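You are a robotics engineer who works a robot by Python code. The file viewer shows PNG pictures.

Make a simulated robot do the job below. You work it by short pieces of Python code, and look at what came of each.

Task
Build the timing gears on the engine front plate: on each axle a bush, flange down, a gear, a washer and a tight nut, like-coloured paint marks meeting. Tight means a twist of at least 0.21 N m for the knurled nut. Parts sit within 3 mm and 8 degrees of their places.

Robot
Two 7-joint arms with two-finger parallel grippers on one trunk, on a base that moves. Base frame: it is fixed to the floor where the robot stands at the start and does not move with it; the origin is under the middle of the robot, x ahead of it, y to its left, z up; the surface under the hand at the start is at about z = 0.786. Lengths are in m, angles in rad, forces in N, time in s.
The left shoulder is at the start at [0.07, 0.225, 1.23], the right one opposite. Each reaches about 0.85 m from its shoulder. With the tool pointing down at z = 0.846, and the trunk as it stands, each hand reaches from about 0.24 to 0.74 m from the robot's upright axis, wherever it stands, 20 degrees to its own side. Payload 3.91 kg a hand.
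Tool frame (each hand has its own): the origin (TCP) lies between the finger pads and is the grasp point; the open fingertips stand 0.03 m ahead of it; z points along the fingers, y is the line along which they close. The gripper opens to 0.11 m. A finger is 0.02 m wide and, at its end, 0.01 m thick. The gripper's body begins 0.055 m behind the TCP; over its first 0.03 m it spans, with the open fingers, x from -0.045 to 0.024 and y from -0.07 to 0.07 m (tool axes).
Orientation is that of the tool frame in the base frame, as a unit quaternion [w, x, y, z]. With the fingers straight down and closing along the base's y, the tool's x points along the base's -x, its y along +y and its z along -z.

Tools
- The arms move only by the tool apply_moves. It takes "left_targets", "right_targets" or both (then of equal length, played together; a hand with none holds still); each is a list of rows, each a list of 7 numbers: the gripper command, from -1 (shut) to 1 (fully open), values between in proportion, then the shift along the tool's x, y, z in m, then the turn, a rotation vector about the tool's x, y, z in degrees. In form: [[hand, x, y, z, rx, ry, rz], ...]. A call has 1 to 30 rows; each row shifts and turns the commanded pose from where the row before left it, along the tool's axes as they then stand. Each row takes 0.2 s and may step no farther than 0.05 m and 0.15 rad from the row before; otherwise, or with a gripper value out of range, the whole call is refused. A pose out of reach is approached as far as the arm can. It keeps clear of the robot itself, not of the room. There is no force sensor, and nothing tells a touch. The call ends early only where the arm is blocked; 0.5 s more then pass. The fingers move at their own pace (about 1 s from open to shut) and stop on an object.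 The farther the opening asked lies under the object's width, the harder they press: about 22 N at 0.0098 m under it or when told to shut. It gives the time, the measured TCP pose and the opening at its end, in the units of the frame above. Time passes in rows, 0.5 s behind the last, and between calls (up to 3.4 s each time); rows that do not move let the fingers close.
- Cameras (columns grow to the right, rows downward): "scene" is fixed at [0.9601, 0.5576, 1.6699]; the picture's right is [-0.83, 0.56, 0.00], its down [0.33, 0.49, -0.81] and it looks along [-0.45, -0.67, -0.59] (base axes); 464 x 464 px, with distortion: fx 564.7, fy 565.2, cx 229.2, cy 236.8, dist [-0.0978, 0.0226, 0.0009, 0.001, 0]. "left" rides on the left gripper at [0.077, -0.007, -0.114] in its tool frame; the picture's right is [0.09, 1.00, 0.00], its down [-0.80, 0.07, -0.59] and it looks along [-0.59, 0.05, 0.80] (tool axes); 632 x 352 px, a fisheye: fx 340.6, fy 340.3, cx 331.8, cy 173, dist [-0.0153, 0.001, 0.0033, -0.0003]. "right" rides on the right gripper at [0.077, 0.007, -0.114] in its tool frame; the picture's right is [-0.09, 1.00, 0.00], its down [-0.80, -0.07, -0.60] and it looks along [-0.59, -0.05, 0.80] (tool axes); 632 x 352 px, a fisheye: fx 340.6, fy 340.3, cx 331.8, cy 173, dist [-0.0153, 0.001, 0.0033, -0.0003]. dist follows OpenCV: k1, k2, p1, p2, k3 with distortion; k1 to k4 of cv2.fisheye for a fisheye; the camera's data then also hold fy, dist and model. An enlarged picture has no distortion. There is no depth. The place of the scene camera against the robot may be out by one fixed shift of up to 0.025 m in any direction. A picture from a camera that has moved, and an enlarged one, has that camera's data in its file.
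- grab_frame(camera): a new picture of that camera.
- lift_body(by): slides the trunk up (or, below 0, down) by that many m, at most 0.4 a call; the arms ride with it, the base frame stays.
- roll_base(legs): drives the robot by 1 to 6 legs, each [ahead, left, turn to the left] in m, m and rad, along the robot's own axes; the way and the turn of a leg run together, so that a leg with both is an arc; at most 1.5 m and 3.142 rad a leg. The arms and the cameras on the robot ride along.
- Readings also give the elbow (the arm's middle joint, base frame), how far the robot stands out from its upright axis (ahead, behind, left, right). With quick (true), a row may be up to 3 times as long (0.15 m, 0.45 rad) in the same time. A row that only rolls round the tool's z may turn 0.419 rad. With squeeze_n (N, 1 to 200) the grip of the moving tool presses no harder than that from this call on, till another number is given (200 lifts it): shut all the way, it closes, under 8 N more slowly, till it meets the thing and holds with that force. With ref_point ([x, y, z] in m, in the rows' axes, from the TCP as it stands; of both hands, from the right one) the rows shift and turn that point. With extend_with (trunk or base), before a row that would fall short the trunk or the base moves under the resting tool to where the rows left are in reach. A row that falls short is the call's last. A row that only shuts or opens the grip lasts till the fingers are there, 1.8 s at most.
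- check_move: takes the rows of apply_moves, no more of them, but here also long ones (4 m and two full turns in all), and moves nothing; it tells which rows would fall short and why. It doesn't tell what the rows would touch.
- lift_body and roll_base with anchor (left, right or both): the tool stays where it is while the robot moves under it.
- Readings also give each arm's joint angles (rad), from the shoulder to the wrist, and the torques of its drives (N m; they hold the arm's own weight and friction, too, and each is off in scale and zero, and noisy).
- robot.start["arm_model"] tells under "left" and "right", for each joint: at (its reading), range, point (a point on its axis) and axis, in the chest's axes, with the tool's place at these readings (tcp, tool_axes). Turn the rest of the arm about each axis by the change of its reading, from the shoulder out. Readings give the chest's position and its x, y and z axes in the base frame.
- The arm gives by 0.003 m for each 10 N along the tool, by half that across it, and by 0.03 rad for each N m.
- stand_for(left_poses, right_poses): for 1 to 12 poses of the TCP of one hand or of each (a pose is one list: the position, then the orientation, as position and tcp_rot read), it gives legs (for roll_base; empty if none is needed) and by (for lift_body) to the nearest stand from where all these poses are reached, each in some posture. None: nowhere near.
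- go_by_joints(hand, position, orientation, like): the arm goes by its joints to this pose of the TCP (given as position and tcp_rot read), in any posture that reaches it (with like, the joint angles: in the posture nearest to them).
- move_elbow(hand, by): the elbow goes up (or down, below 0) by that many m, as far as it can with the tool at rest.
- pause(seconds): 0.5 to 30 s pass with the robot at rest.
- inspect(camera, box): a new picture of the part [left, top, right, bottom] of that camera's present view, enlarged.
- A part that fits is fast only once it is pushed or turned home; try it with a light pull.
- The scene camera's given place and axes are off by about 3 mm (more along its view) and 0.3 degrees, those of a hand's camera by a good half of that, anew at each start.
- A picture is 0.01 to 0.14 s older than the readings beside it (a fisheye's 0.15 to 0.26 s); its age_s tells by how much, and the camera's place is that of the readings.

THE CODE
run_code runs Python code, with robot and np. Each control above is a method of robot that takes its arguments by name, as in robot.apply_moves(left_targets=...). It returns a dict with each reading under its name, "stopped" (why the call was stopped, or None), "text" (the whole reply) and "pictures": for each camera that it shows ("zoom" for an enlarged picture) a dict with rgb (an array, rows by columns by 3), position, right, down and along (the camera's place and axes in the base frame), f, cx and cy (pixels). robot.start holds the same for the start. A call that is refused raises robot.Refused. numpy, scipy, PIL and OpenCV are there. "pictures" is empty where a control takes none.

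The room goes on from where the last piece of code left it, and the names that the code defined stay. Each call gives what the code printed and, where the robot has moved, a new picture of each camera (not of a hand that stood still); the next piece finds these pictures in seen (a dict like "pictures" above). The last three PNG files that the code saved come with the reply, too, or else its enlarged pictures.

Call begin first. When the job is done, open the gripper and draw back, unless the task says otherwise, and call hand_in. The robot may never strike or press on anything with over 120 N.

Request:
begin()

```text
The code runs in /workdir/runs/start0.
clock: 0.0
left_position: [0.5114, -0.0069, 1.0712]
left_tcp_rot: [-0.001, 0.0, 1.0, 0.001]
left_gripper_width: 0.11
left_joint angles: [2.0, 0.106, -1.834, 1.346, -1.461, 0.463, 2.779]
left_joint torques: [17.65, 3.36, 6.72, -1.99, -0.17, 0.15, -0.1]
left_elbow: [0.3468, 0.2374, 1.348]
right_position: [0.3968, -0.4667, 1.127]
right_tcp_rot: [-0.001, -0.001, 1.0, 0.002]
right_gripper_width: 0.1102
right_joint angles: [-0.051, 2.155, 0.101, 1.785, -1.468, 0.576, 1.862]
right_joint torques: [8.93, 12.52, 6.45, -4.17, -0.14, -0.07, 0.01]
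right_elbow: [0.0952, -0.4741, 1.3949]
trunk travel left (down, up): [-0.725, 0.215]
robot x, y, heading: [-0.0004, -0.001, -0.002]
stands out: [0.56, 0.265, 0.306, 0.551]
chest position: [0.0055, -0.0029, 1.2291]
chest axes: [[1.0, 0.0, -0.0038], [0.0, 1.0, 0.002], [0.0038, -0.002, 1.0]]
at 0 s; pictures: scene, right, left
```

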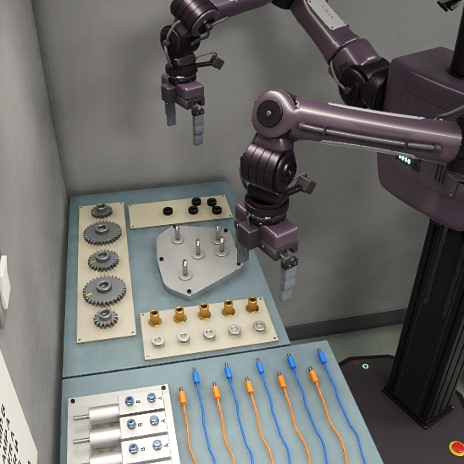

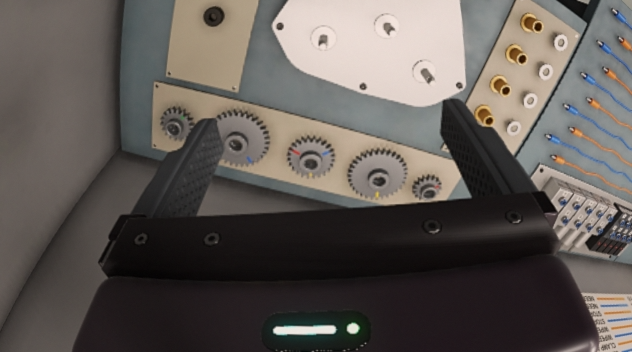

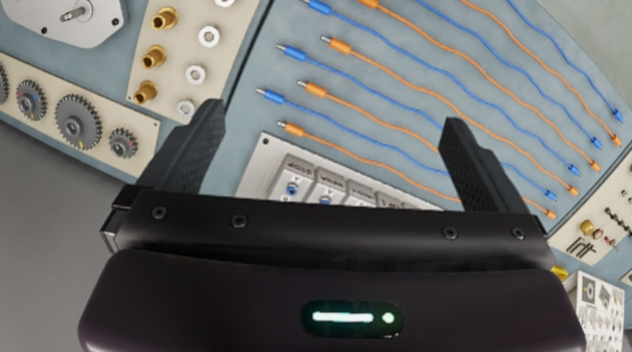

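```python
import json
print(robot.start.keys())
print(robot.start['text'] if 'text' in robot.start else '')
for k,v in robot.start['pictures'].items():
    print(k,{a:b for a,b in v.items() if a!='rgb'})
print(robot.start['arm_model'])
r=robot.inspect(camera='scene',box=[60,170,290,400])
print({a:b for a,b in r['pictures']['zoom'].items() if a!='rgb'}, r['pictures']['zoom']['rgb'].shape)
r=robot.inspect(camera='right',box=[150,0,470,210])
r=robot.inspect(camera='right',box=[400,0,632,150])
```

```text
dict_keys(['stopped', 'text', 'clock', 'left_position', 'left_tcp_rot', 'left_gripper_width', 'left_joint angles', 'left_joint torques', 'left_elbow', 'right_position', 'right_tcp_rot', 'right_gripper_width', 'right_joint angles', 'right_joint torques', 'right_elbow', 'trunk travel left (down, up)', 'robot x, y, heading', 'stands out', 'chest position', 'chest axes', 'pictures', 'arm_model'])
clock: 0.0
left_position: [0.5114, -0.0069, 1.0712]
left_tcp_rot: [-0.001, 0.0, 1.0, 0.001]
left_gripper_width: 0.11
left_joint angles: [2.0, 0.106, -1.834, 1.346, -1.461, 0.463, 2.779]
left_joint torques: [17.65, 3.36, 6.72, -1.99, -0.17, 0.15, -0.1]
left_elbow: [0.3468, 0.2374, 1.348]
right_position: [0.3968, -0.4667, 1.127]
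right_tcp_rot: [-0.001, -0.001, 1.0, 0.002]
right_gripper_width: 0.1102
right_joint angles: [-0.051, 2.155, 0.101, 1.785, -1.468, 0.576, 1.862]
right_joint torques: [8.93, 12.52, 6.45, -4.17, -0.14, -0.07, 0.01]
right_elbow: [0.0952, -0.4741, 1.3949]
trunk travel left (down, up): [-0.725, 0.215]
robot x, y, heading: [-0.0004, -0.001, -0.002]
stands out: [0.56, 0.265, 0.306, 0.551]
chest position: [0.0055, -0.0029, 1.2291]
chest axes: [[1.0, 0.0, -0.0038], [0.0, 1.0, 0.002], [0.0038, -0.002, 1.0]]
scene {'position': array([0.9601, 0.5576, 1.6699]), 'right': array([-0.8288,  0.5595,  0.    ]), 'down': array([ 0.3304,  0.4895, -0.807 ]), 'along': array([-0.4515, -0.6689, -0.5906]), 'f': 564.7, 'cx': 229.2, 'cy': 236.8, 'fy': 565.2, 'dist': array([-0.0978,  0.0226,  0.0009,  0.001 ,  0.    ]), 'model': 'radial', 'age_s': 0.07}
right {'position': array([ 0.3199, -0.4589,  1.2417]), 'right': array([0.0898, 0.9959, 0.0014]), 'down': array([ 0.8013, -0.0731,  0.5938]), 'along': array([ 0.5915, -0.0521, -0.8047]), 'f': 340.6, 'cx': 331.8, 'cy': 173.0, 'fy': 340.3, 'dist': array([-0.0153,  0.001 ,  0.0033, -0.0003]), 'model': 'fisheye', 'age_s': 0.196}
left {'position': array([ 0.4361, -0.014 ,  1.1863]), 'right': array([-0.087 ,  0.9962,  0.002 ]), 'down': array([0.8014, 0.0688, 0.5942]), 'along': array([ 0.5918,  0.0534, -0.8043]), 'f': 340.6, 'cx': 331.8, 'cy': 173.0, 'fy': 340.3, 'dist': array([-0.0153,  0.001 ,  0.0033, -0.0003]), 'model': 'fisheye', 'age_s': 0.227}
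{'left': {'at': [2.00085, 0.10699, -1.83504, 1.3453, -1.46049, 0.46269, 2.77787], 'range': [[-1.15192, 2.96706], [-0.40143, 2.56563], [-2.56563, 2.56563], [0.03491, 2.51327], [-1.46608, 1.46608], [-2.00713, 2.00713], [-3.00197, 3.00197]], 'point': [[0.0653, 0.1575, 0.0001], [0.0653, 0.2275, 0.0], [0.1465, 0.2372, 0.0376], [0.34, 0.2406, 0.1215], [0.4706, -0.0129, 0.1039], [0.5023, -0.0012, 0.0369], [0.5026, -0.0014, -0.0181]], 'axis': [[0.0, -1.0, 0.002], [-0.4204, 0.0018, 0.9073], [-0.9022, -0.1076, -0.4178], [0.3805, 0.2579, -0.8881], [-0.8339, -0.3195, -0.4501], [-0.3555, 0.9347, -0.0049], [-0.0057, 0.0031, 1.0]], 'slides': [False, False, False, False, False, False, False], 'tcp': [0.5034, -0.0018, -0.1531], 'tool_axes': [[-1.0, 0.0003, -0.0057], [0.0003, 1.0, -0.0031], [0.0057, -0.0031, -1.0]]}, 'right': {'at': [-0.05027, 2.15548, 0.10071, 1.78477, -1.46747, 0.57544, 1.86139], 'range': [[-1.15192, 2.96706], [-0.40143, 2.56563], [-2.56563, 2.56563], [0.03491, 2.51327], [-1.46608, 1.46608], [-2.00713, 2.00713], [-3.00197, 3.00197]], 'point': [[0.0653, -0.1525, 0.0008], [0.0653, -0.2225, 0.0009], [0.0676, -0.2975, 0.0507], [0.0929, -0.4712, 0.1676], [0.374, -0.4214, 0.1555], [0.3861, -0.4607, 0.0928], [0.3865, -0.4609, 0.0378]], 'axis': [[0.0, -1.0, 0.002], [-0.9989, 0.0001, 0.0465], [0.0257, -0.8328, 0.553], [-0.0619, 0.5508, 0.8323], [0.2369, -0.802, 0.5483], [0.958, 0.2867, 0.0055], [0.0066, -0.0031, -1.0]], 'slides': [False, False, False, False, False, False, False], 'tcp': [0.3874, -0.4613, -0.0972], 'tool_axes': [[-1.0, -0.0001, -0.0066], [-0.0001, 1.0, -0.0031], [0.0066, -0.0031, -1.0]]}}
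{'position': array([0.9601, 0.5576, 1.6699]), 'right': array([-0.8288,  0.5595,  0.    ]), 'down': array([ 0.3304,  0.4895, -0.807 ]), 'along': array([-0.4515, -0.6689, -0.5906]), 'f': 1122.4, 'cx': 342.2, 'cy': 134.3, 'age_s': 0.07} (464, 464, 3)
at 0 s; pictures: 002_zoom.png, 003_zoom.png, 004_zoom.png
```

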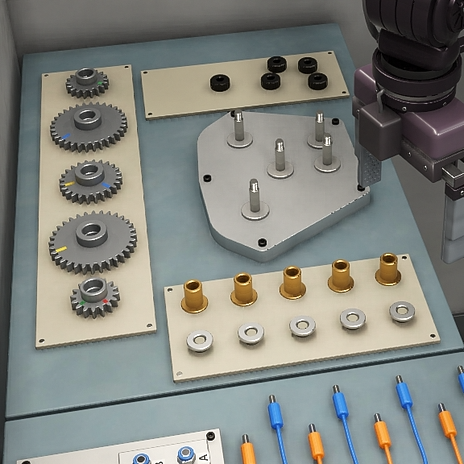

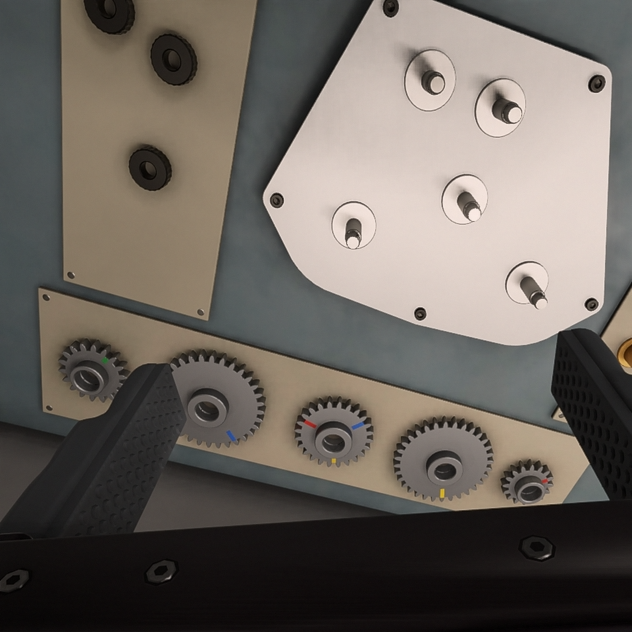

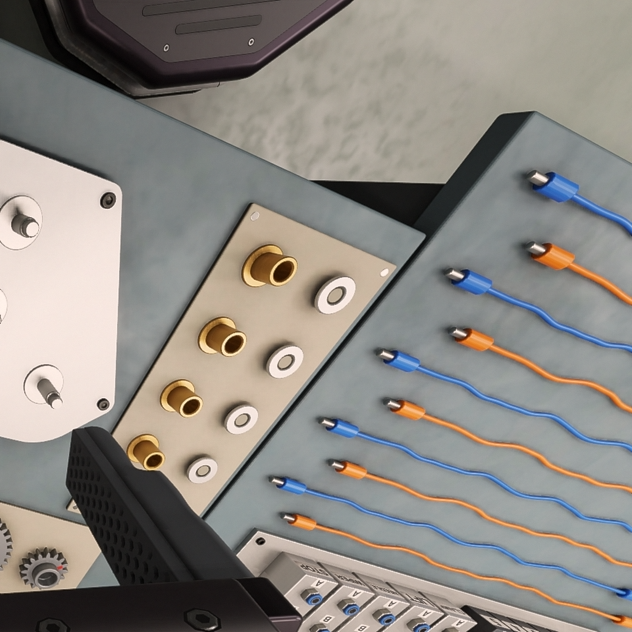

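```python
import cv2, os
from PIL import Image, ImageDraw
from scipy.spatial.transform import Rotation as Rot
np.set_printoptions(precision=4,suppress=True,linewidth=160)
def q2R(q): return Rot.from_quat([q[1],q[2],q[3],q[0]]).as_matrix()
def R2q(R):
    q=Rot.from_matrix(R).as_quat(); return [q[3],q[0],q[1],q[2]]
def ray(p,u,v):
    fy=p.get('fy',p['f'])
    K=np.array([[p['f'],0,p['cx']],[0,fy,p['cy']],[0,0,1.]])
    pts=np.array([[[u,v]]],float)
    m=p.get('model')
    if m=='fisheye': xy=cv2.fisheye.undistortPoints(pts,K,np.array(p['dist'],float))[0,0]
    elif m=='radial': xy=cv2.undistortPoints(pts,K,np.array(p['dist'],float))[0,0]
    else: xy=np.array([(u-p['cx'])/p['f'],(v-p['cy'])/fy])
    d=xy[0]*np.array(p['right'])+xy[1]*np.array(p['down'])+np.array(p['along'])
    return d/np.linalg.norm(d)
def onz(p,u,v,z):
    d=ray(p,u,v); o=np.array(p['position']); return o+d*(z-o[2])/d[2]
def proj(p,P):
    P=np.atleast_2d(np.array(P,float))-np.array(p['position'])
    c=np.stack([P@p['right'],P@p['down'],P@p['along']],1)
    fy=p.get('fy',p['f'])
    K=np.array([[p['f'],0,p['cx']],[0,fy,p['cy']],[0,0,1.]])
    m=p.get('model')
    if m=='fisheye': return cv2.fisheye.projectPoints(c[None],np.zeros(3),np.zeros(3),K,np.array(p['dist'],float))[0][0]
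    if m=='radial': return cv2.projectPoints(c,np.zeros(3),np.zeros(3),K,np.array(p['dist'],float))[0][:,0]
    return np.stack([p['f']*c[:,0]/c[:,2]+p['cx'],fy*c[:,1]/c[:,2]+p['cy']],1)
def tri(obs):
    A=np.zeros((3,3));b=np.zeros(3)
    for p,u,v in obs:
        d=ray(p,u,v);M=np.eye(3)-np.outer(d,d);A+=M;b+=M@p['position']
    X=np.linalg.solve(A,b)
    return X,[float(np.linalg.norm(np.cross(X-p['position'],ray(p,u,v)))) for p,u,v in obs]
def meta(p): return {a:b for a,b in p.items() if a!='rgb'}
def zoom(cam,box): return robot.inspect(camera=cam,box=[float(b) for b in box])['pictures']['zoom']
Z1=zoom('right',[150,0,470,210]);print(meta(Z1))
Z2=zoom('right',[400,0,632,150]);print(meta(Z2))
Z3=zoom('scene',[145,210,255,320]);print(meta(Z3))
Z4=zoom('scene',[135,285,280,370]);print(meta(Z4))
Z5=zoom('scene',[60,190,160,345]);print(meta(Z5))
```

```text
{'position': array([ 0.3199, -0.4589,  1.2417]), 'right': array([0.0898, 0.9959, 0.0014]), 'down': array([ 0.8013, -0.0731,  0.5938]), 'along': array([ 0.5915, -0.0521, -0.8047]), 'f': 552.8, 'cx': 367.3, 'cy': 457.2, 'age_s': 0.196}
{'position': array([ 0.3199, -0.4589,  1.2417]), 'right': array([0.0898, 0.9959, 0.0014]), 'down': array([ 0.8013, -0.0731,  0.5938]), 'along': array([ 0.5915, -0.0521, -0.8047]), 'f': 510.9, 'cx': -104.0, 'cy': 545.5, 'age_s': 0.196}
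{'position': array([0.9601, 0.5576, 1.6699]), 'right': array([-0.8288,  0.5595,  0.    ]), 'down': array([ 0.3304,  0.4895, -0.807 ]), 'along': array([-0.4515, -0.6689, -0.5906]), 'f': 2371.8, 'cx': 355.3, 'cy': 113.0, 'age_s': 0.07}
{'position': array([0.9601, 0.5576, 1.6699]), 'right': array([-0.8288,  0.5595,  0.    ]), 'down': array([ 0.3304,  0.4895, -0.807 ]), 'along': array([-0.4515, -0.6689, -0.5906]), 'f': 1794.5, 'cx': 301.7, 'cy': -57.8, 'age_s': 0.07}
{'position': array([0.9601, 0.5576, 1.6699]), 'right': array([-0.8288,  0.5595,  0.    ]), 'down': array([ 0.3304,  0.4895, -0.807 ]), 'along': array([-0.4515, -0.6689, -0.5906]), 'f': 1671.9, 'cx': 588.4, 'cy': 139.8, 'age_s': 0.07}
at 0 s; pictures: 007_zoom.png, 008_zoom.png, 009_zoom.png
```

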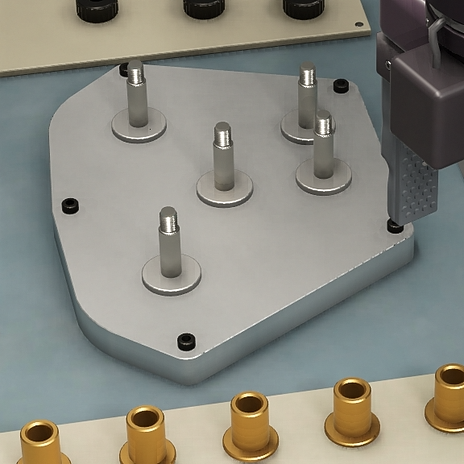

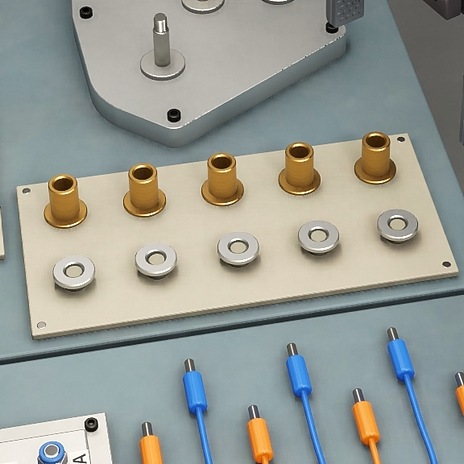

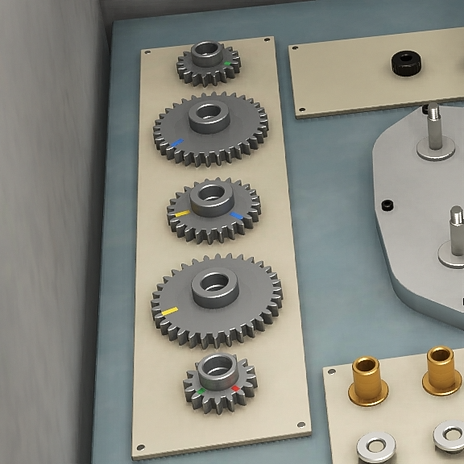

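```python
b1=[(430,80),(500,107),(464,199),(353,225),(527,285)]
b3=[(305,127),(323,177),(224,186),(138,125),(172,273)]
for a,b in zip(b1,b3): print('base',tri([(Z1,*a),(Z3,*b)]))
t1=[(436,83),(513,114),(474,213),(353,240),(541,303)]
t3=[(307,67),(324,115),(222,126),(135,64),(169,211)]
for a,b in zip(t1,t3): print('top',tri([(Z1,*a),(Z3,*b)]))
g1=[(87,379),(204,408),(333,441),(445,470),(531,492)]
g5=[(208,49),(209,111),(211,194),(214,281),(217,366)]
for a,b in zip(g1,g5): print('gear',tri([(Z1,*a),(Z5,*b)]))
for a,b in zip([(283,271),(234,344),(191,407),(154,461)],[(376,139),(299,151),(222,162),(143,173)]): print('bush',tri([(Z2,*a),(Z4,*b)]))
for a,b in zip([(335,294),(286,361),(241,419),(202,470)],[(397,223),(318,235),(238,246),(156,258)]): print('wash',tri([(Z2,*a),(Z4,*b)]))
print(tri([(Z1,150,169),(Z5,406,57)]))
S=robot.start['pictures']['scene']
for uv in [(69,196),(62,378),(226,181),(289,342),(69,100)]: print(uv,onz(S,*uv,0.786))
```

```text
base (array([ 0.3387, -0.4192,  0.8124]), [0.0008466518307933198, 0.0008466518307935435])
base (array([ 0.3569, -0.373 ,  0.8115]), [0.0016325791390542999, 0.0016325791390542684])
base (array([ 0.4109, -0.3963,  0.8135]), [0.0014211904690958578, 0.001421190469095812])
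base (array([ 0.4219, -0.4775,  0.8129]), [0.0009529258181633972, 0.0009529258181636361])
base (array([ 0.477 , -0.3458,  0.8135]), [0.0024060065246295213, 0.0024060065246295907])
top (array([ 0.3376, -0.4193,  0.8564]), [0.0017793492665788657, 0.00177934926657873])
top (array([ 0.3565, -0.3736,  0.8564]), [0.0024752829452240927, 0.0024752829452238645])
top (array([ 0.4106, -0.396 ,  0.8573]), [0.0013306309416102854, 0.0013306309416103682])
top (array([ 0.4209, -0.4768,  0.858 ]), [0.0004332978523493991, 0.000433297852349437])
top (array([ 0.4756, -0.3464,  0.8568]), [0.0017768989505637363, 0.0017768989505636205])
gear (array([ 0.5245, -0.7174,  0.8221]), [0.0005503303114776696, 0.0005503303114775702])
gear (array([ 0.5633, -0.6266,  0.82  ]), [0.0008133541128775671, 0.0008133541128776603])
gear (array([ 0.6098, -0.5168,  0.8189]), [0.0006856524005250365, 0.0006856524005250168])
gear (array([ 0.6527, -0.4132,  0.8198]), [0.0005849311649903136, 0.000584931164990671])
gear (array([ 0.6891, -0.3273,  0.8181]), [5.6037131148055136e-05, 5.603713114807442e-05])
bush (array([ 0.4027, -0.1811,  0.8238]), [0.0029169295694919752, 0.0029169295694920264])
bush (array([ 0.4529, -0.2014,  0.8233]), [0.002378180823200117, 0.0023781808232000595])
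bush (array([ 0.5026, -0.2222,  0.8233]), [0.0025021979884029166, 0.002502197988402757])
bush (array([ 0.5521, -0.2431,  0.8231]), [0.001980870549406215, 0.0019808705494063577])
wash (array([ 0.427 , -0.1224,  0.8047]), [0.0027099347008375596, 0.0027099347008373493])
wash (array([ 0.477 , -0.1426,  0.8051]), [0.0022325466056050407, 0.00223254660560507])
wash (array([ 0.5264, -0.1644,  0.8049]), [0.002252963545588065, 0.002252963545588209])
wash (array([ 0.5765, -0.1857,  0.8046]), [0.0019778942964451493, 0.0019778942964451653])
(array([ 0.3732, -0.6147,  0.8139]), [0.00021585393513264518, 0.0002158539351327815])
(69, 196) [ 0.5641 -0.88    0.786 ]
(62, 378) [ 0.8283 -0.2351  0.786 ]
(226, 181) [ 0.1305 -0.689   0.786 ]
(289, 342) [ 0.3904 -0.06    0.786 ]
(69, 100) [ 0.2977 -1.5838  0.786 ]
at 0 s; pictures: none, as the robot has not moved
```

```python
D0=np.diag([-1.,1,-1])
def Rz(a): 
    a=np.radians(a); return np.array([[np.cos(a),-np.sin(a),0],[np.sin(a),np.cos(a),0],[0,0,1]])
def Ry(a): return Rot.from_euler('y',a,degrees=True).as_matrix()
def Rx(a): return Rot.from_euler('x',a,degrees=True).as_matrix()
def Rd(yaw,tilt=0): return Rz(yaw)@Ry(tilt)@D0
ST=dict(robot.start)
def upd(r):
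    for k,v in r.items():
        if k not in('pictures','text','stopped'): ST[k]=v
    if r.get('stopped'): print('STOPPED:',r['stopped'])
    return r
def pose(h): return np.array(ST[h+'_position'],float),q2R(ST[h+'_tcp_rot'])
def yawof(R): return np.degrees(np.arctan2(-R[1,0],-R[0,0]))
def mkrows(p0,R0,p1,R1,g,step=0.04,astep=8.,n=None):
    rv=Rot.from_matrix(R0.T@R1).as_rotvec()
    if n is None: n=int(max(1,np.ceil(np.linalg.norm(p1-p0)/step),np.ceil(np.degrees(np.linalg.norm(rv))/astep)))
    rows=[];R=R0.copy()
    for i in range(n):
        d=R.T@((p1-p0)/n)
        rows.append([float(g)]+[float(x) for x in d]+[float(x) for x in np.degrees(rv/n)])
        R=R@Rot.from_rotvec(rv/n).as_matrix()
    return rows
def chk(h,p,R):
    p0,R0=pose(h)
    rows=mkrows(p0,R0,np.array(p,float),R,1,n=4)
    return robot.check_move(**{h+'_targets':rows})
for P in [(0.5245,-0.7174,0.82),(0.6891,-0.3273,0.82),(0.6891,-0.3273,0.92),(0.5245,-0.7174,0.92),(0.626,-0.207,0.805),(0.338,-0.419,0.85),(0.25,-0.6,0.81)]:
    for yaw in (-22,):
        r=chk('right',P,Rd(yaw)); print(P,yaw,r['text'])
print(r.keys())
```

```text
(0.5245, -0.7174, 0.82) -22 right hand would fall short: row 3, 4 (row 3: joint 1 at its end (1 is at the shoulder); short by 0.011 m and 0.017 rad; no clear posture reaches the last pose from here; it does with the base 0.071 m ahead and -0.071 to the left; with extend_with the robot looks for a place from which the rows are in reach)
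(0.6891, -0.3273, 0.82) -22 right hand would fall short: row 3, 4 (row 3: joint 1, 2 at its end (1 is at the shoulder); short by 0.044 m and 0.035 rad; the last pose is in reach with the trunk moved by -0.05 m; with extend_with the robot looks for a place from which the rows are in reach)
(0.6891, -0.3273, 0.92) -22 right hand would fall short: row 3, 4 (row 3: joint 1, 2 at its end (1 is at the shoulder); short by 0.016 m and 0.017 rad; another posture of the arm reaches the last pose; with extend_with the robot looks for a place from which the rows are in reach)
(0.5245, -0.7174, 0.92) -22 right hand would fall short: row 4 (row 4: joint 1 at its end (1 is at the shoulder); short by 0.061 m and 0.07 rad; no clear posture reaches the last pose from here; it does with the base 0.1 m ahead and 0.0 to the left; it does with the tool turned by [-0.192, -0.489, 0.0] rad about the base axes; with extend_with the robot looks for a place from which the rows are in reach)
(0.626, -0.207, 0.805) -22 right hand would fall short: row 3, 4 (row 3: joint 1, 2 at its end (1 is at the shoulder); short by 0.032 m and 0.017 rad; another posture of the arm reaches the last pose; with extend_with the robot looks for a place from which the rows are in reach)
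(0.338, -0.419, 0.85) -22 every row is in reach
(0.25, -0.6, 0.81) -22 every row is in reach
dict_keys(['stopped', 'text', 'every row is in reach', 'pictures'])
at 0 s; pictures: scene
```

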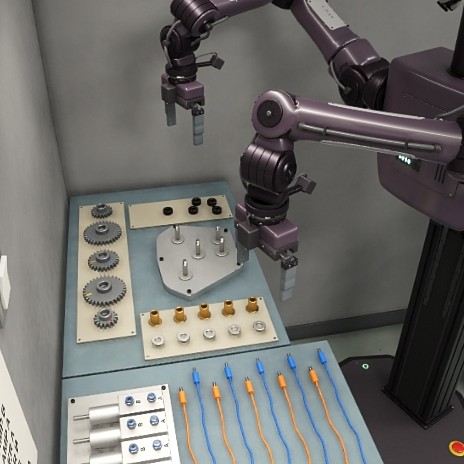

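```python
def P7(p,R): return [float(x) for x in p]+[float(x) for x in R2q(R)]
pts=[(0.5245,-0.7174,0.82),(0.6891,-0.3273,0.82),(0.6891,-0.3273,0.92),(0.5245,-0.7174,0.92),(0.626,-0.207,0.805),(0.338,-0.419,0.85),(0.338,-0.419,0.95),(0.25,-0.6,0.81),(0.427,-0.122,0.805),(0.427,-0.122,0.93)]
r=robot.stand_for(right_poses=[P7(p,Rd(-22)) for p in pts]); print(r['text'])
AM=robot.start['arm_model']
def fk(h,q,allpts=False):
    m=AM[h];T=np.eye(4);P=[]
    for i in range(7):
        a=np.array(m['axis'][i]);a=a/np.linalg.norm(a);p=np.array(m['point'][i])
        P.append(T[:3,:3]@p+T[:3,3])
        R=Rot.from_rotvec(a*(q[i]-m['at'][i])).as_matrix()
        M=np.eye(4);M[:3,:3]=R;M[:3,3]=p-R@p
        T=T@M
    p=T[:3,:3]@np.array(m['tcp'])+T[:3,3];R=T[:3,:3]@np.array(m['tool_axes']).T
    return (p,R,np.array(P)) if allpts else (p,R)
from scipy.optimize import least_squares
def ik(h,p,R,q0,marg=0.03):
    rg=np.array(AM[h]['range']);lo=rg[:,0]+marg;hi=rg[:,1]-marg
    def f(q):
        a,B=fk(h,q);return np.r_[(a-p)*5,Rot.from_matrix(B@R.T).as_rotvec()]
    s=least_squares(f,np.clip(q0,lo+1e-4,hi-1e-4),bounds=(lo,hi),max_nfev=60)
    return s.x,np.linalg.norm(s.fun)
rng=np.random.default_rng(0)
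rg=np.array(AM['right']['range'])
import time
t=time.time()
# radial reach, tool down, in chest frame
for dz in (-0.41,-0.31,-0.21):
  for y in (0.05,-0.225,-0.47):
    s=''
    for x in (0.3,0.4,0.5,0.6,0.65,0.7,0.75):
        ok=0
        for k in range(4):
            q0=np.array(ST['right_joint angles']) if k==0 else rng.uniform(rg[:,0],rg[:,1])
            q,e=ik('right',np.array([x,y,dz]),Rd(0),q0)
            if e<1e-3: ok=1;break
        s+=f' {x}:{ok}'
    print(dz,y,s)
print(time.time()-t)
```

```text
legs: [[0.075, -0.15, 0.0], [0.0, 0.0, 0.262]]
by: 0.1
-0.41 0.05  0.3:0 0.4:1 0.5:0 0.6:1 0.65:0 0.7:0 0.75:0
-0.41 -0.225  0.3:1 0.4:1 0.5:1 0.6:1 0.65:0 0.7:0 0.75:0
-0.41 -0.47  0.3:1 0.4:1 0.5:1 0.6:1 0.65:0 0.7:0 0.75:0
-0.31 0.05  0.3:0 0.4:0 0.5:1 0.6:1 0.65:0 0.7:0 0.75:0
-0.31 -0.225  0.3:1 0.4:1 0.5:0 0.6:1 0.65:1 0.7:1 0.75:0
-0.31 -0.47  0.3:1 0.4:1 0.5:1 0.6:1 0.65:1 0.7:0 0.75:0
-0.21 0.05  0.3:0 0.4:0 0.5:1 0.6:1 0.65:0 0.7:0 0.75:0
-0.21 -0.225  0.3:0 0.4:1 0.5:0 0.6:0 0.65:1 0.7:0 0.75:0
-0.21 -0.47  0.3:1 0.4:1 0.5:1 0.6:1 0.65:0 0.7:0 0.75:0
34.07872009277344
at 0 s; pictures: scene
```

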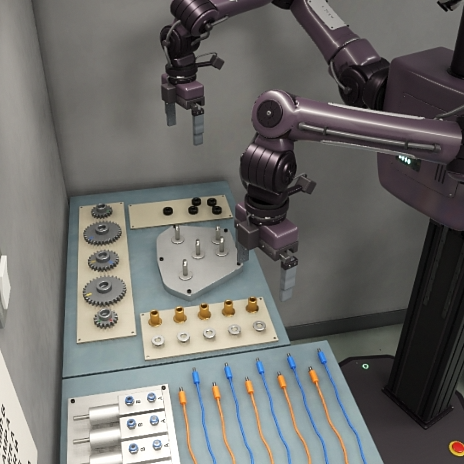

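```python
class Arm:
    def __init__(s,h):
        m=AM[h];s.ax=np.array(m['axis']);s.ax/=np.linalg.norm(s.ax,axis=1)[:,None];s.pt=np.array(m['point']);s.at=np.array(m['at'])
        s.tcp=np.array(m['tcp']);s.TR=np.array(m['tool_axes']).T;s.rg=np.array(m['range'])
        s.K=np.array([[[0,-a[2],a[1]],[a[2],0,-a[0]],[-a[1],a[0],0]] for a in s.ax]);s.K2=s.K@s.K
    def fk(s,Q):
        N=len(Q);R=np.tile(np.eye(3),(N,1,1));t=np.zeros((N,3));A=[];P=[]
        for i in range(7):
            A.append(R@s.ax[i]);P.append(R@s.pt[i]+t)
            th=(Q[:,i]-s.at[i])[:,None,None]
            M=np.eye(3)+np.sin(th)*s.K[i]+(1-np.cos(th))*s.K2[i]
            t=t+np.einsum('nij,nj->ni',R,s.pt[i]-M@s.pt[i]);R=R@M
        return R@s.tcp+t,R@s.TR,np.stack(A,1),np.stack(P,1)
    def ikz(s,T,Q,marg=0.05,it=80):
        lo=s.rg[:,0]+marg;hi=s.rg[:,1]-marg;Q=np.clip(Q,lo,hi)
        for k in range(it):
            p,R,A,P=s.fk(Q)
            ez=np.cross(R[:,:,2],np.array([0,0,-1.]))
            e=np.c_[(T-p)*3,ez[:,:2]]
            J=np.concatenate([np.cross(A,p[:,None]-P)*3,A[:,:,:2]],2).transpose(0,2,1)
            for rep in range(2):
                dq=np.einsum('nij,ni->nj',J,np.linalg.solve(J@J.transpose(0,2,1)+1e-3*np.eye(5),e[...,None])[...,0])
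                blk=((Q<=lo+1e-6)&(dq<0))|((Q>=hi-1e-6)&(dq>0))
                if rep==0: J=J*(~blk)[:,None,:]
            dq*=np.minimum(1,0.4/(np.abs(dq).max(1)+1e-9))[:,None]
            Q=np.clip(Q+dq,lo,hi)
        return Q,np.linalg.norm(e,axis=1)+(R[:,2,2]>0)
AR=Arm('right');AL=Arm('left')
xs=np.arange(0.15,0.76,0.05);ys=np.arange(0.2,-0.76,-0.05)
t=time.time()
for dz in (-0.55,-0.48,-0.41,-0.31):
    T=np.array([[x,y,dz] for x in xs for y in ys]);best=np.full(len(T),9.)
    for k in range(8):
        Q,e=AR.ikz(T,rng.uniform(AR.rg[:,0],AR.rg[:,1],(len(T),7)) if k else np.tile(ST['right_joint angles'],(len(T),1)))
        if k==0: e0=e
        best=np.minimum(best,e)
    print('dz',dz,' y from 0.2 to -0.75')
    M=np.where(e0<2e-3,'#',np.where(best<2e-3,'o','.')).reshape(len(xs),len(ys))
    for x,row in list(zip(xs,M))[::-1]: print('%.2f'%x,' '.join(row))
print(time.time()-t)
```

```text
dz -0.55  y from 0.2 to -0.75
0.75 . . . . . . . . . . . . . . . . . . . .
0.70 . . . . . . . . . . . . . . . . . . . .
0.65 . . . . . . . . . . . . . . . . . . . .
0.60 . . . . . . o o o o o o . . . . . . . .
0.55 . . . . o o o o o o o o o o . . . . . .
0.50 . . . o o o o o o o o o o o o o . . . .
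0.45 . . o o o o o o o o o o o o o o o . . .
0.40 . o o o o o o o o o o o o o o o o o . .
0.35 . o o o o o o o o o o o o # # # # # . .
0.30 o o o o o o o o o o # # # # # # # # # .
0.25 o o o o o o o o # # # # # # # # # # # .
0.20 o o o o o o o # # # # # # # # # # # # #
0.15 o o o o o o # # # # # # # # # # # # # #
dz -0.48  y from 0.2 to -0.75
0.75 . . . . . . . . . . . . . . . . . . . .
0.70 . . . . . . . . . . . . . . . . . . . .
0.65 . . . . . . . o o o o . . . . . . . . .
0.60 . . . . o o o o o o o o o o . . . . . .
0.55 . . . o o o o o o o o o o o o o . . . .
0.50 . . o o o o o o o o o o o o o o o . . .
0.45 . . o o o o o o o o o o o o o o o o . .
0.40 . o o o o o o o o o o o o o o o o o o .
0.35 . o o o o o o o o o o o o # # # # # # .
0.30 o o o o o o o o o o # # # # # # # # # #
0.25 o o o o o o o o o # # # # # # # # # # #
0.20 o o o o o o o # # # # # # # # # # # # #
0.15 o o o o o o # # # # # # # # # # # # # #
dz -0.41  y from 0.2 to -0.75
0.75 . . . . . . . . . . . . . . . . . . . .
0.70 . . . . . . . . . . . . . . . . . . . .
0.65 . . . . . o o o o o o o o . . . . . . .
0.60 . . . o o o o o o o o o o o o . . . . .
0.55 . . o o o o o o o o o o o o o o o . . .
0.50 . . o o o o o o o o o o o o o o o o . .
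0.45 . o o o o o o o . o o o # # o o o o o .
0.40 . o o o o o o o o o # # # # # # # o o .
0.35 . o o o o . o o o o # # # # # # # # # o
0.30 o o o o o o o o o # # # # # # # # # # #
0.25 . o o o o o o o o # # # # # # # # # # #
0.20 o o o o o o o o # # # # # # # # # # # #
0.15 o o o o o o o # . . o # # # # # # # # #
dz -0.31  y from 0.2 to -0.75
0.75 . . . . . . . . . . . . . . . . . . . .
0.70 . . . . . . o . o o o o . . . . . . . .
0.65 . . . . o o o o o o o o o o o . . . . .
0.60 . . . o o o o o o o o o o o o . . . . .
0.55 . . . o o o o o o o o # # # # o o o . .
0.50 . . o o o o o o . # # # # # # # # o o .
0.45 . o o o o o o o # # # # # # # # # # . .
0.40 . o o o . o o o # # # # # # # # # # # o
0.35 . o o o o o o # # # # # # # # # # # # #
0.30 . o o . o o . # # # # # # # # # # # # #
0.25 . o o o o o o . . . . # # # # # # # # #
0.20 . . o . o . . . . . . . # # # # # # # #
0.15 . . o o o . . . . . . . . # # # # # # #
4.592835426330566
at 0 s; pictures: none, as the robot has not moved
```

```python
for T0 in ([0.6,-0.225,-0.41],[0.45,-0.225,-0.41],[0.3,-0.225,-0.41],[0.6,-0.47,-0.41],[0.4,-0.5,-0.41],[0.4,0.05,-0.41],[0.45,-0.225,-0.28]):
    T=np.tile(T0,(40,1));Q,e=AR.ikz(T,rng.uniform(AR.rg[:,0],AR.rg[:,1],(40,7)),it=120)
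    Q=Q[e<2e-3];p,R,A,P=AR.fk(Q);o=np.argsort(Q[:,0])
    print(T0,len(Q))
    for i in o[::max(1,len(o)//7)]: print('  ',Q[i,:6].round(2),'elbow',P[i,3].round(2),'wrist',P[i,4].round(2))
```

```text
[0.6, -0.225, -0.41] 19
   [ 0.55  0.    0.01  1.14 -0.04 -1.69] elbow [ 0.24 -0.22 -0.24] wrist [ 0.53 -0.23 -0.23]
   [ 0.67 -0.03 -0.16  0.95  0.98 -1.66] elbow [ 0.27 -0.21 -0.22] wrist [ 0.55 -0.17 -0.23]
   [ 0.73 -0.07 -0.13  0.85  1.2  -1.62] elbow [ 0.28 -0.2  -0.21] wrist [ 0.56 -0.16 -0.22]
   [ 0.76  0.09  0.11  0.8  -1.28 -1.58] elbow [ 0.29 -0.25 -0.2 ] wrist [ 0.57 -0.29 -0.22]
   [ 0.78  0.11  0.07  0.77 -1.33 -1.54] elbow [ 0.29 -0.26 -0.2 ] wrist [ 0.57 -0.29 -0.22]
   [ 1.22  0.39 -1.35  0.73 -1.38 -0.27] elbow [ 0.34 -0.32 -0.09] wrist [ 0.61 -0.24 -0.15]
   [ 1.42  0.38 -1.87  0.85 -1.21  0.13] elbow [ 0.35 -0.32 -0.05] wrist [ 0.6  -0.22 -0.15]
   [ 1.52  0.36 -2.13  0.92 -1.07  0.3 ] elbow [ 0.35 -0.31 -0.02] wrist [ 0.59 -0.21 -0.15]
   [ 1.6   0.32 -2.32  0.97 -0.93  0.42] elbow [ 0.35 -0.3  -0.  ] wrist [ 0.58 -0.2  -0.15]
   [ 1.67  0.27 -2.52  1.03 -0.77  0.51] elbow [ 0.36 -0.29  0.01] wrist [ 0.57 -0.2  -0.15]
[0.45, -0.225, -0.41] 19
   [ 0.04  0.03 -0.03  1.8   0.11 -1.85] elbow [ 0.1  -0.23 -0.3 ] wrist [ 0.38 -0.22 -0.24]
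   [ 0.05  0.08 -0.11  1.79  0.33 -1.85] elbow [ 0.1  -0.25 -0.3 ] wrist [ 0.38 -0.21 -0.24]
   [ 0.17  0.27 -0.4   1.71  1.03 -1.94] elbow [ 0.13 -0.3  -0.28] wrist [ 0.39 -0.18 -0.25]
   [ 0.18  0.29 -0.42  1.71  1.08 -1.96] elbow [ 0.14 -0.3  -0.28] wrist [ 0.4  -0.18 -0.25]
   [ 0.19 -0.29  0.44  1.71 -1.08 -1.96] elbow [ 0.14 -0.15 -0.28] wrist [ 0.39 -0.27 -0.25]
   [ 1.05  0.83 -1.35  1.63 -1.42 -0.35] elbow [ 0.26 -0.43 -0.1 ] wrist [ 0.47 -0.24 -0.15]
   [ 1.18  0.84 -1.54  1.65 -1.34 -0.27] elbow [ 0.27 -0.43 -0.08] wrist [ 0.46 -0.24 -0.15]
   [ 1.35  0.83 -1.77  1.68 -1.23 -0.18] elbow [ 0.28 -0.43 -0.05] wrist [ 0.46 -0.23 -0.15]
   [ 1.6   0.76 -2.12  1.71 -1.04 -0.04] elbow [ 0.29 -0.42 -0.  ] wrist [ 0.45 -0.23 -0.15]
   [ 1.82  0.62 -2.46  1.75 -0.81  0.08] elbow [ 0.31 -0.39  0.05] wrist [ 0.44 -0.22 -0.15]
[0.3, -0.225, -0.41] 11
   [-0.48  0.08 -0.06  2.26  0.2  -1.78] elbow [-0.05 -0.25 -0.27] wrist [ 0.23 -0.22 -0.24]
   [-0.46  0.17 -0.15  2.25  0.43 -1.79] elbow [-0.05 -0.27 -0.27] wrist [ 0.23 -0.21 -0.24]
   [-0.45 -0.22  0.19  2.25 -0.5  -1.8 ] elbow [-0.04 -0.16 -0.27] wrist [ 0.23 -0.24 -0.24]
   [-0.4   0.32 -0.28  2.23  0.77 -1.82] elbow [-0.03 -0.31 -0.27] wrist [ 0.23 -0.2  -0.24]
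   [-0.39 -0.35  0.32  2.23 -0.81 -1.83] elbow [-0.02 -0.13 -0.27] wrist [ 0.23 -0.25 -0.24]
   [-0.25  0.54 -0.51  2.19  1.22 -1.91] elbow [ 0.02 -0.37 -0.26] wrist [ 0.24 -0.19 -0.24]
   [-0.17  0.62 -0.63  2.17  1.39 -1.96] elbow [ 0.04 -0.39 -0.25] wrist [ 0.24 -0.19 -0.25]
   [-0.17  0.62 -0.63  2.17  1.39 -1.96] elbow [ 0.04 -0.39 -0.25] wrist [ 0.24 -0.19 -0.25]
   [ 1.76  0.92 -2.42  2.22 -0.92 -0.3 ] elbow [ 0.26 -0.45  0.02] wrist [ 0.32 -0.23 -0.15]
   [ 1.81  0.88 -2.49  2.23 -0.87 -0.29] elbow [ 0.26 -0.45  0.03] wrist [ 0.32 -0.23 -0.15]
   [ 1.81  0.88 -2.49  2.23 -0.87 -0.29] elbow [ 0.26 -0.45  0.03] wrist [ 0.32 -0.23 -0.15]
[0.6, -0.47, -0.41] 20
   [ 0.75  0.33  0.32  0.74 -0.19 -1.55] elbow [ 0.27 -0.33 -0.19] wrist [ 0.53 -0.45 -0.22]
   [ 0.8   0.27  0.28  0.69  0.43 -1.53] elbow [ 0.29 -0.31 -0.18] wrist [ 0.55 -0.42 -0.22]
   [ 0.96  0.24  0.34  0.46  0.85 -1.37] elbow [ 0.31 -0.3  -0.15] wrist [ 0.58 -0.4  -0.21]
   [ 1.1   0.25  0.5   0.25  0.99 -1.17] elbow [ 0.33 -0.31 -0.11] wrist [ 0.59 -0.4  -0.19]
   [ 1.16  0.51 -0.27  0.08 -1.01 -1.03] elbow [ 0.32 -0.37 -0.09] wrist [ 0.55 -0.5  -0.18]
   [ 1.19  0.29  0.59  0.1   1.01 -1.04] elbow [ 0.34 -0.32 -0.09] wrist [ 0.59 -0.41 -0.18]
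   [ 1.2   0.3   0.6   0.08  1.01 -1.03] elbow [ 0.34 -0.32 -0.09] wrist [ 0.59 -0.41 -0.18]
   [ 1.36  0.43 -2.41  0.26 -0.99  0.79] elbow [ 0.33 -0.33 -0.07] wrist [ 0.59 -0.42 -0.17]
   [ 1.44  0.48 -2.5   0.45 -0.87  0.78] elbow [ 0.33 -0.35 -0.05] wrist [ 0.58 -0.42 -0.17]
   [ 1.45  0.49 -2.52  0.46 -0.85  0.78] elbow [ 0.33 -0.35 -0.05] wrist [ 0.58 -0.42 -0.17]
[0.4, -0.5, -0.41] 28
   [-1.04  2.52 -0.32  1.61 -0.01  0.38] elbow [ 0.28 -0.4   0.11] wrist [ 0.38 -0.48 -0.15]
   [-1.    2.08  0.14  1.57 -0.65  0.27] elbow [ 0.2  -0.48  0.07] wrist [ 0.39 -0.48 -0.15]
   [ 0.12  0.31  0.37  1.53  0.91 -1.88] elbow [ 0.12 -0.32 -0.28] wrist [ 0.38 -0.43 -0.24]
   [ 0.14  0.41  0.25  1.46  1.22 -1.95] elbow [ 0.12 -0.35 -0.27] wrist [ 0.4  -0.43 -0.25]
   [ 0.39  0.05  1.05  1.49 -1.1  -1.92] elbow [ 0.19 -0.26 -0.27] wrist [ 0.33 -0.5  -0.25]
   [ 1.52  0.01  2.01  1.48  1.13 -0.01] elbow [ 0.36 -0.24 -0.02] wrist [ 0.4  -0.5  -0.15]
   [ 1.89  1.28 -2.51  1.52 -0.94  0.12] elbow [ 0.16 -0.51  0.02] wrist [ 0.4  -0.49 -0.15]
[0.4, 0.05, -0.41] 19
   [ 0.11 -0.21 -0.51  1.6  -0.49 -1.84] elbow [ 0.12 -0.15 -0.29] wrist [ 0.36 -0.01 -0.24]
   [ 0.12 -0.35 -0.31  1.52 -1.03 -1.91] elbow [ 0.12 -0.11 -0.27] wrist [ 0.39 -0.02 -0.24]
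   [ 0.12 -0.17 -0.59  1.62 -0.27 -1.83] elbow [ 0.12 -0.16 -0.29] wrist [ 0.35 -0.01 -0.24]
   [ 0.39 -0.04 -1.05  1.5   1.11 -1.93] elbow [ 0.19 -0.19 -0.27] wrist [ 0.33  0.05 -0.25]
   [ 0.42 -0.04 -1.09  1.47  1.21 -1.96] elbow [ 0.2  -0.19 -0.27] wrist [ 0.33  0.06 -0.25]
   [ 1.23  0.08 -1.65  1.42 -1.41 -0.31] elbow [ 0.35 -0.23 -0.1 ] wrist [ 0.42  0.04 -0.15]
   [ 1.26  0.08 -1.69  1.43 -1.39 -0.28] elbow [ 0.35 -0.23 -0.09] wrist [ 0.42  0.05 -0.15]
   [ 1.28  0.08 -1.71  1.43 -1.37 -0.26] elbow [ 0.35 -0.23 -0.09] wrist [ 0.42  0.05 -0.15]
   [ 1.31  0.07 -1.75  1.44 -1.34 -0.23] elbow [ 0.36 -0.22 -0.08] wrist [ 0.42  0.05 -0.15]
   [ 1.83 -0.22 -2.4   1.58 -0.68  0.25] elbow [ 0.35 -0.14  0.06] wrist [ 0.38  0.05 -0.15]
[0.45, -0.225, -0.28] 10
   [-0.93  2.49  0.64  1.94 -0.94  0.3 ] elbow [ 0.27 -0.4   0.14] wrist [ 0.43 -0.22 -0.02]
   [-0.9   2.52  0.6   1.94 -0.89  0.32] elbow [ 0.27 -0.39  0.14] wrist [ 0.43 -0.22 -0.02]
   [-0.9   2.52  0.6   1.94 -0.89  0.32] elbow [ 0.27 -0.39  0.14] wrist [ 0.43 -0.22 -0.02]
   [ 1.72  0.88 -1.82  1.86 -1.42  0.06] elbow [ 0.27 -0.44  0.03] wrist [ 0.45 -0.22 -0.02]
   [ 1.72  0.88 -1.82  1.86 -1.42  0.06] elbow [ 0.27 -0.44  0.03] wrist [ 0.45 -0.22 -0.02]
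   [ 1.72  0.88 -1.82  1.86 -1.42  0.06] elbow [ 0.27 -0.44  0.03] wrist [ 0.45 -0.22 -0.02]
   [ 2.01  0.8  -2.2   1.9  -1.19  0.19] elbow [ 0.27 -0.43  0.09] wrist [ 0.44 -0.22 -0.02]
   [ 2.01  0.8  -2.21  1.9  -1.18  0.19] elbow [ 0.27 -0.43  0.09] wrist [ 0.44 -0.22 -0.02]
   [ 2.18  0.69 -2.45  1.93 -0.99  0.28] elbow [ 0.27 -0.4   0.13] wrist [ 0.43 -0.22 -0.02]
   [ 2.19  0.68 -2.46  1.93 -0.97  0.29] elbow [ 0.27 -0.4   0.13] wrist [ 0.43 -0.22 -0.02]
at 0 s; pictures: none, as the robot has not moved
```

```python
Za=zoom('scene',[270,270,464,464])
Zb=zoom('right',[380,0,632,60])
Zc=zoom('scene',[0,0,464,464])
for uv in [(338,363),(345,356),(388,355),(395,362),(457,447),(365,366)]: print(uv,onz(S,*uv,0.2),onz(S,*uv,0.3))
```

```text
(338, 363) [-0.0642 -0.2995  0.2   ] [ 0.0055 -0.2412  0.3   ]
(345, 356) [-0.1056 -0.3091  0.2   ] [-0.0331 -0.2502  0.3   ]
(388, 355) [-0.2319 -0.2273  0.2   ] [-0.1508 -0.1739  0.3   ]
(395, 362) [-0.2282 -0.1912  0.2   ] [-0.1474 -0.1403  0.3   ]
(457, 447) [-0.1334  0.1487  0.2   ] [-0.059   0.1765  0.3   ]
(365, 366) [-0.1307 -0.2374  0.2   ] [-0.0565 -0.1833  0.3   ]
at 0 s; pictures: 020_zoom.png, 021_zoom.png, 022_zoom.png
```

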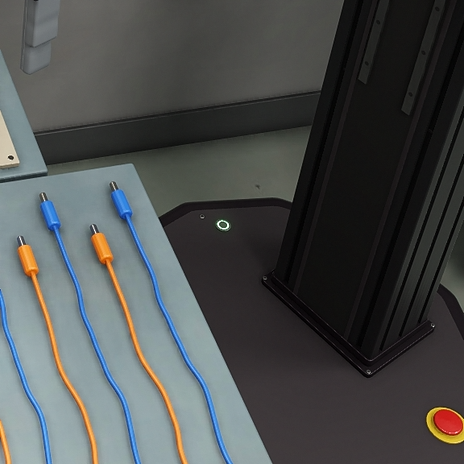

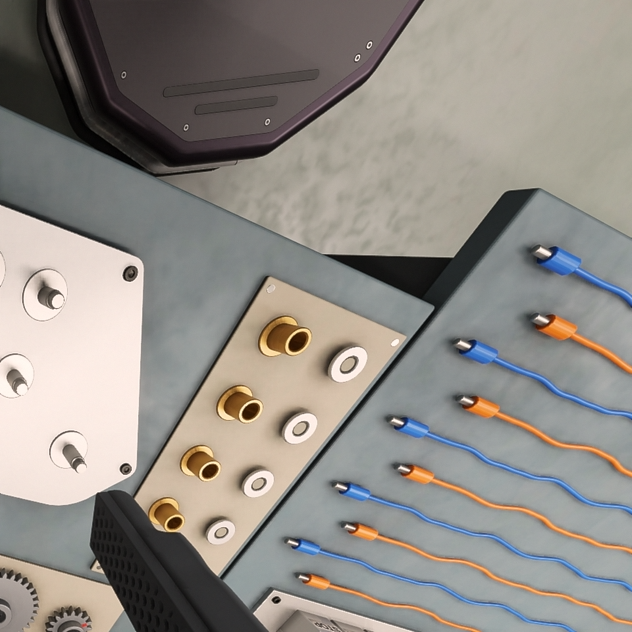

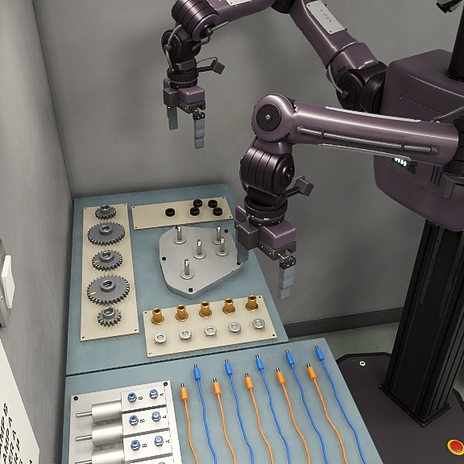

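```python
def uvc(P): P=np.array(P);return np.array([P[0]*np.cos(np.radians(22.3))-P[1]*np.sin(np.radians(22.3)),P[0]*np.sin(np.radians(22.3))+P[1]*np.cos(np.radians(22.3)),P[2]])
for uv in [(168,165),(265,155),(80,115),(365,80),(48,35)]: print(uv,onz(Zb,*uv,0.3))
print('table2 corner',tri([(Zb,540,189),(Za,133,164)]), 'table1 corner',tri([(Zb,433,305),(Za,47,171)]))
print('leg',onz(Zb,330,255,0.0),onz(Zb,450,258,0.0),onz(Zb,330,255,0.7))
for uv in [(218,87),(277,64),(271,80),(307,64),(317,79)]:
    pass
xs=np.arange(0.15,0.76,0.05);ys=np.arange(0.2,-0.76,-0.05)
for dz in (-0.45,-0.38,-0.3,-0.22):
    T=np.array([[x,y,dz] for x in xs for y in ys])
    Q,e=AR.ikz(T,np.tile([1.8,0.6,-2.2,1.6,-1.0,0.1,0],(len(T),1)),marg=0.08,it=150)
    print('dz',dz,' y from 0.2 to -0.75')
    M=np.where(e<2e-3,'#','.').reshape(len(xs),len(ys))
    for x,row in list(zip(xs,M))[::-1]: print('%.2f'%x,' '.join(row))
```

```text
(168, 165) [ 0.2611 -0.1042  0.3   ]
(265, 155) [0.2626 0.0316 0.3   ]
(80, 115) [ 0.1976 -0.2353  0.3   ]
(365, 80) [0.1978 0.1412 0.3   ]
(48, 35) [ 0.1193 -0.2834  0.3   ]
table2 corner (array([ 0.325 , -0.0178,  0.7863]), [0.003927568093433277, 0.00392756809343332]) table1 corner (array([ 0.3936, -0.0565,  0.7849]), [0.003032006456435581, 0.0030320064564356456])
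leg [ 0.4147  0.3708 -0.    ] [0.4423 0.6211 0.    ] [ 0.3612 -0.0969  0.7   ]
dz -0.45  y from 0.2 to -0.75
0.75 . . . . . . . . . . . . . . . . . . . .
0.70 . . . . . . . . . . . . . . . . . . . .
0.65 . . . . . . . . . . . . . . . . . . . .
0.60 . . . . . # # # # # # # # # . . . . . .
0.55 . . . . # # # # # # # # # # # # . . . .
0.50 . . # # # # # # # # # # # # # # # . . .
0.45 . . # # # # # # # # # # # # # # # # . .
0.40 . # # # # # # # # # # # # # # # # # # .
0.35 . # # # # # # # # # # # # # # # # # # #
0.30 . # # # # # # # # # # # # # # # # # # #
0.25 . # # # # # # # # # # # # # # # # # # #
0.20 . # # # # # # # # # # # # # # # # # # #
0.15 . . # # # # # # # # # # # # # # # # # #
dz -0.38  y from 0.2 to -0.75
0.75 . . . . . . . . . . . . . . . . . . . .
0.70 . . . . . . . . . . . . . . . . . . . .
0.65 . . . . . . . # # # # . . . . . . . . .
0.60 . . . . # # # # # # # # # # . . . . . .
0.55 . . . # # # # # # # # # # # # # . . . .
0.50 . . # # # # # # # # # # # # # # # . . .
0.45 . . # # # # # # # # # # # # # # # # . .
0.40 . # # # # # # # # # # # # # # # # # # .
0.35 . # # # # # # # # # # # # # # # # # # #
0.30 . # # # # # # # # # # # # # # # # # # #
0.25 . # # # # # # # # # # # # # # # # # # #
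0.20 . . # # # # # . . . . # # # # # # # # #
0.15 . . # # # # . . . . . . # # # # # # # #
dz -0.3  y from 0.2 to -0.75
0.75 . . . . . . . . . . . . . . . . . . . .
0.70 . . . . . . . . . . . . . . . . . . . .
0.65 . . . . . . # # # # # # . . . . . . . .
0.60 . . . . # # # # # # # # # # # . . . . .
0.55 . . . # # # # # # # # # # # # # . . . .
0.50 . . # # # # # # # # # # # # # # # . . .
0.45 . # # # # # # # # # # # # # # # # # . .
0.40 . # # # # # # # # # # # # # # # # # # .
0.35 . # # # # # # # # # # # . # # # # . # #
0.30 . # # # # # # # # # # # # # # # # # # #
0.25 . # # # # # . . . . . . # # # # # # # #
0.20 . . # # # . . . . . . . . # # # # # # #
0.15 . . . # # . . . . . . . . # # # # # # #
dz -0.22  y from 0.2 to -0.75
0.75 . . . . . . . . . . . . . . . . . . . .
0.70 . . . . . . . . . . . . . . . . . . . .
0.65 . . . . . . # # # # # # . . . . . . . .
0.60 . . . . # # # # # # # # # # . . . . . .
0.55 . . . # # # # # # # # # # # # # . . . .
0.50 . . # # # # # # # # # # # # # # # . . .
0.45 . # # # # # # # # # # # # . . . . . . .
0.40 . # # # # # # # # # # # . . . # # . . .
0.35 . # # # # # # # # # # . . # # # # # # #
0.30 . # # # # # # . . . . # # # # # # # # #
0.25 . # # # # . . . . . . . # # # # # # # #
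0.20 . . # # # . . . . . . . . # # # # # # #
0.15 . . # # . . . . . . . . . . # # # # # #
at 0 s; pictures: none, as the robot has not moved
```

```python
for uv in [(293,342),(340,335),(400,326)]: print('wall',uvc(onz(S,*uv,0.0)))
GR={'left':1.0,'right':1.0}
def send(h,rows,**kw):
    r=None
    for i in range(0,len(rows),30):
        r=upd(robot.apply_moves(**{h+'_targets':rows[i:i+30]},**kw))
        if r.get('stopped'): break
    return r
def goto(h,p,R=None,g=None,step=0.04,astep=8.,n=None,verbose=True,**kw):
    p0,R0=pose(h)
    if R is None: R=R0
    if g is None: g=GR[h]
    GR[h]=g
    rows=mkrows(p0,R0,np.array(p,float),R,g,step,astep,n)
    r=send(h,rows,**kw)
    p1,R1=pose(h)
    if verbose: print(h,'at',p1,'err mm',((p1-p)*1000).round(1),'rot err',np.degrees(Rot.from_matrix(R1@R.T).as_rotvec()).round(2),'w',ST[h+'_gripper_width'],'t',ST['clock'])
    return r
r=goto('left',[0.42,0.30,1.07],Rd(0))
print(r['text'])
Q,e=AR.ikz(np.array([[0.42,-0.42,1.03-1.229]]),np.array([[2.0,0.9,-2.3,1.6,-1.0,0.1,0]]),marg=0.08,it=150);print(Q,e)
q=Q[0].copy();p,R,_,_=AR.fk(q[None]);print(yawof(R[0]))
q[6]+=0.1;p,R,_,P=AR.fk(q[None]);print(yawof(R[0]),P)
```

```text
wall [ 0.1079 -0.6044  0.    ]
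wall [-0.0906 -0.6013  0.    ]
wall [-0.354  -0.5964  0.    ]
left at [0.418  0.3041 1.0705] err mm [-2.   4.1  0.5] rot err [0.11 0.11 0.  ] w 0.11 t 2.9
clock: 2.9
left_position: [0.418, 0.3041, 1.0705]
left_tcp_rot: [-0.001, 0.0, 1.0, 0.001]
left_gripper_width: 0.11
left_joint angles: [2.494, 1.033, -2.33, 2.028, -1.454, 0.415, 2.417]
left_joint torques: [11.68, -4.88, 6.58, -1.54, -0.16, 0.14, -0.15]
left_elbow: [0.1821, 0.4731, 1.3579]
right_position: [0.3953, -0.465, 1.1282]
right_tcp_rot: [-0.001, -0.001, 1.0, 0.002]
right_gripper_width: 0.1102
right_joint angles: [-0.056, 2.157, 0.101, 1.777, -1.468, 0.579, 1.855]
right_joint torques: [8.8, 12.39, 6.58, -4.6, -0.08, -0.05, 0.03]
right_elbow: [0.0985, -0.4741, 1.3962]
left joints allow a turn about the tool's z of: [5.411, -0.524]
trunk travel left (down, up): [-0.725, 0.215]
robot x, y, heading: [-0.0004, -0.001, -0.002]
stands out: [0.471, 0.265, 0.554, 0.548]
chest position: [0.0021, -0.001, 1.2295]
chest axes: [[1.0, 0.0, -0.003], [0.0, 1.0, 0.0003], [0.003, -0.0003, 1.0]]
[[ 2.4149  1.1773 -2.4856  1.766  -1.3861  0.2683 -0.6267]] [0.0853]
153.12268871436433
147.3937373472161 [[[ 0.0653 -0.1525  0.0008]
  [ 0.0653 -0.2225  0.001 ]
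  [ 0.0882 -0.3056  0.027 ]
  [ 0.1607 -0.4947  0.0858]
  [ 0.4258 -0.3956  0.0464]
  [ 0.4362 -0.4125 -0.0259]
  [ 0.4373 -0.412  -0.0809]]]
at 3 s; pictures: scene, left
```

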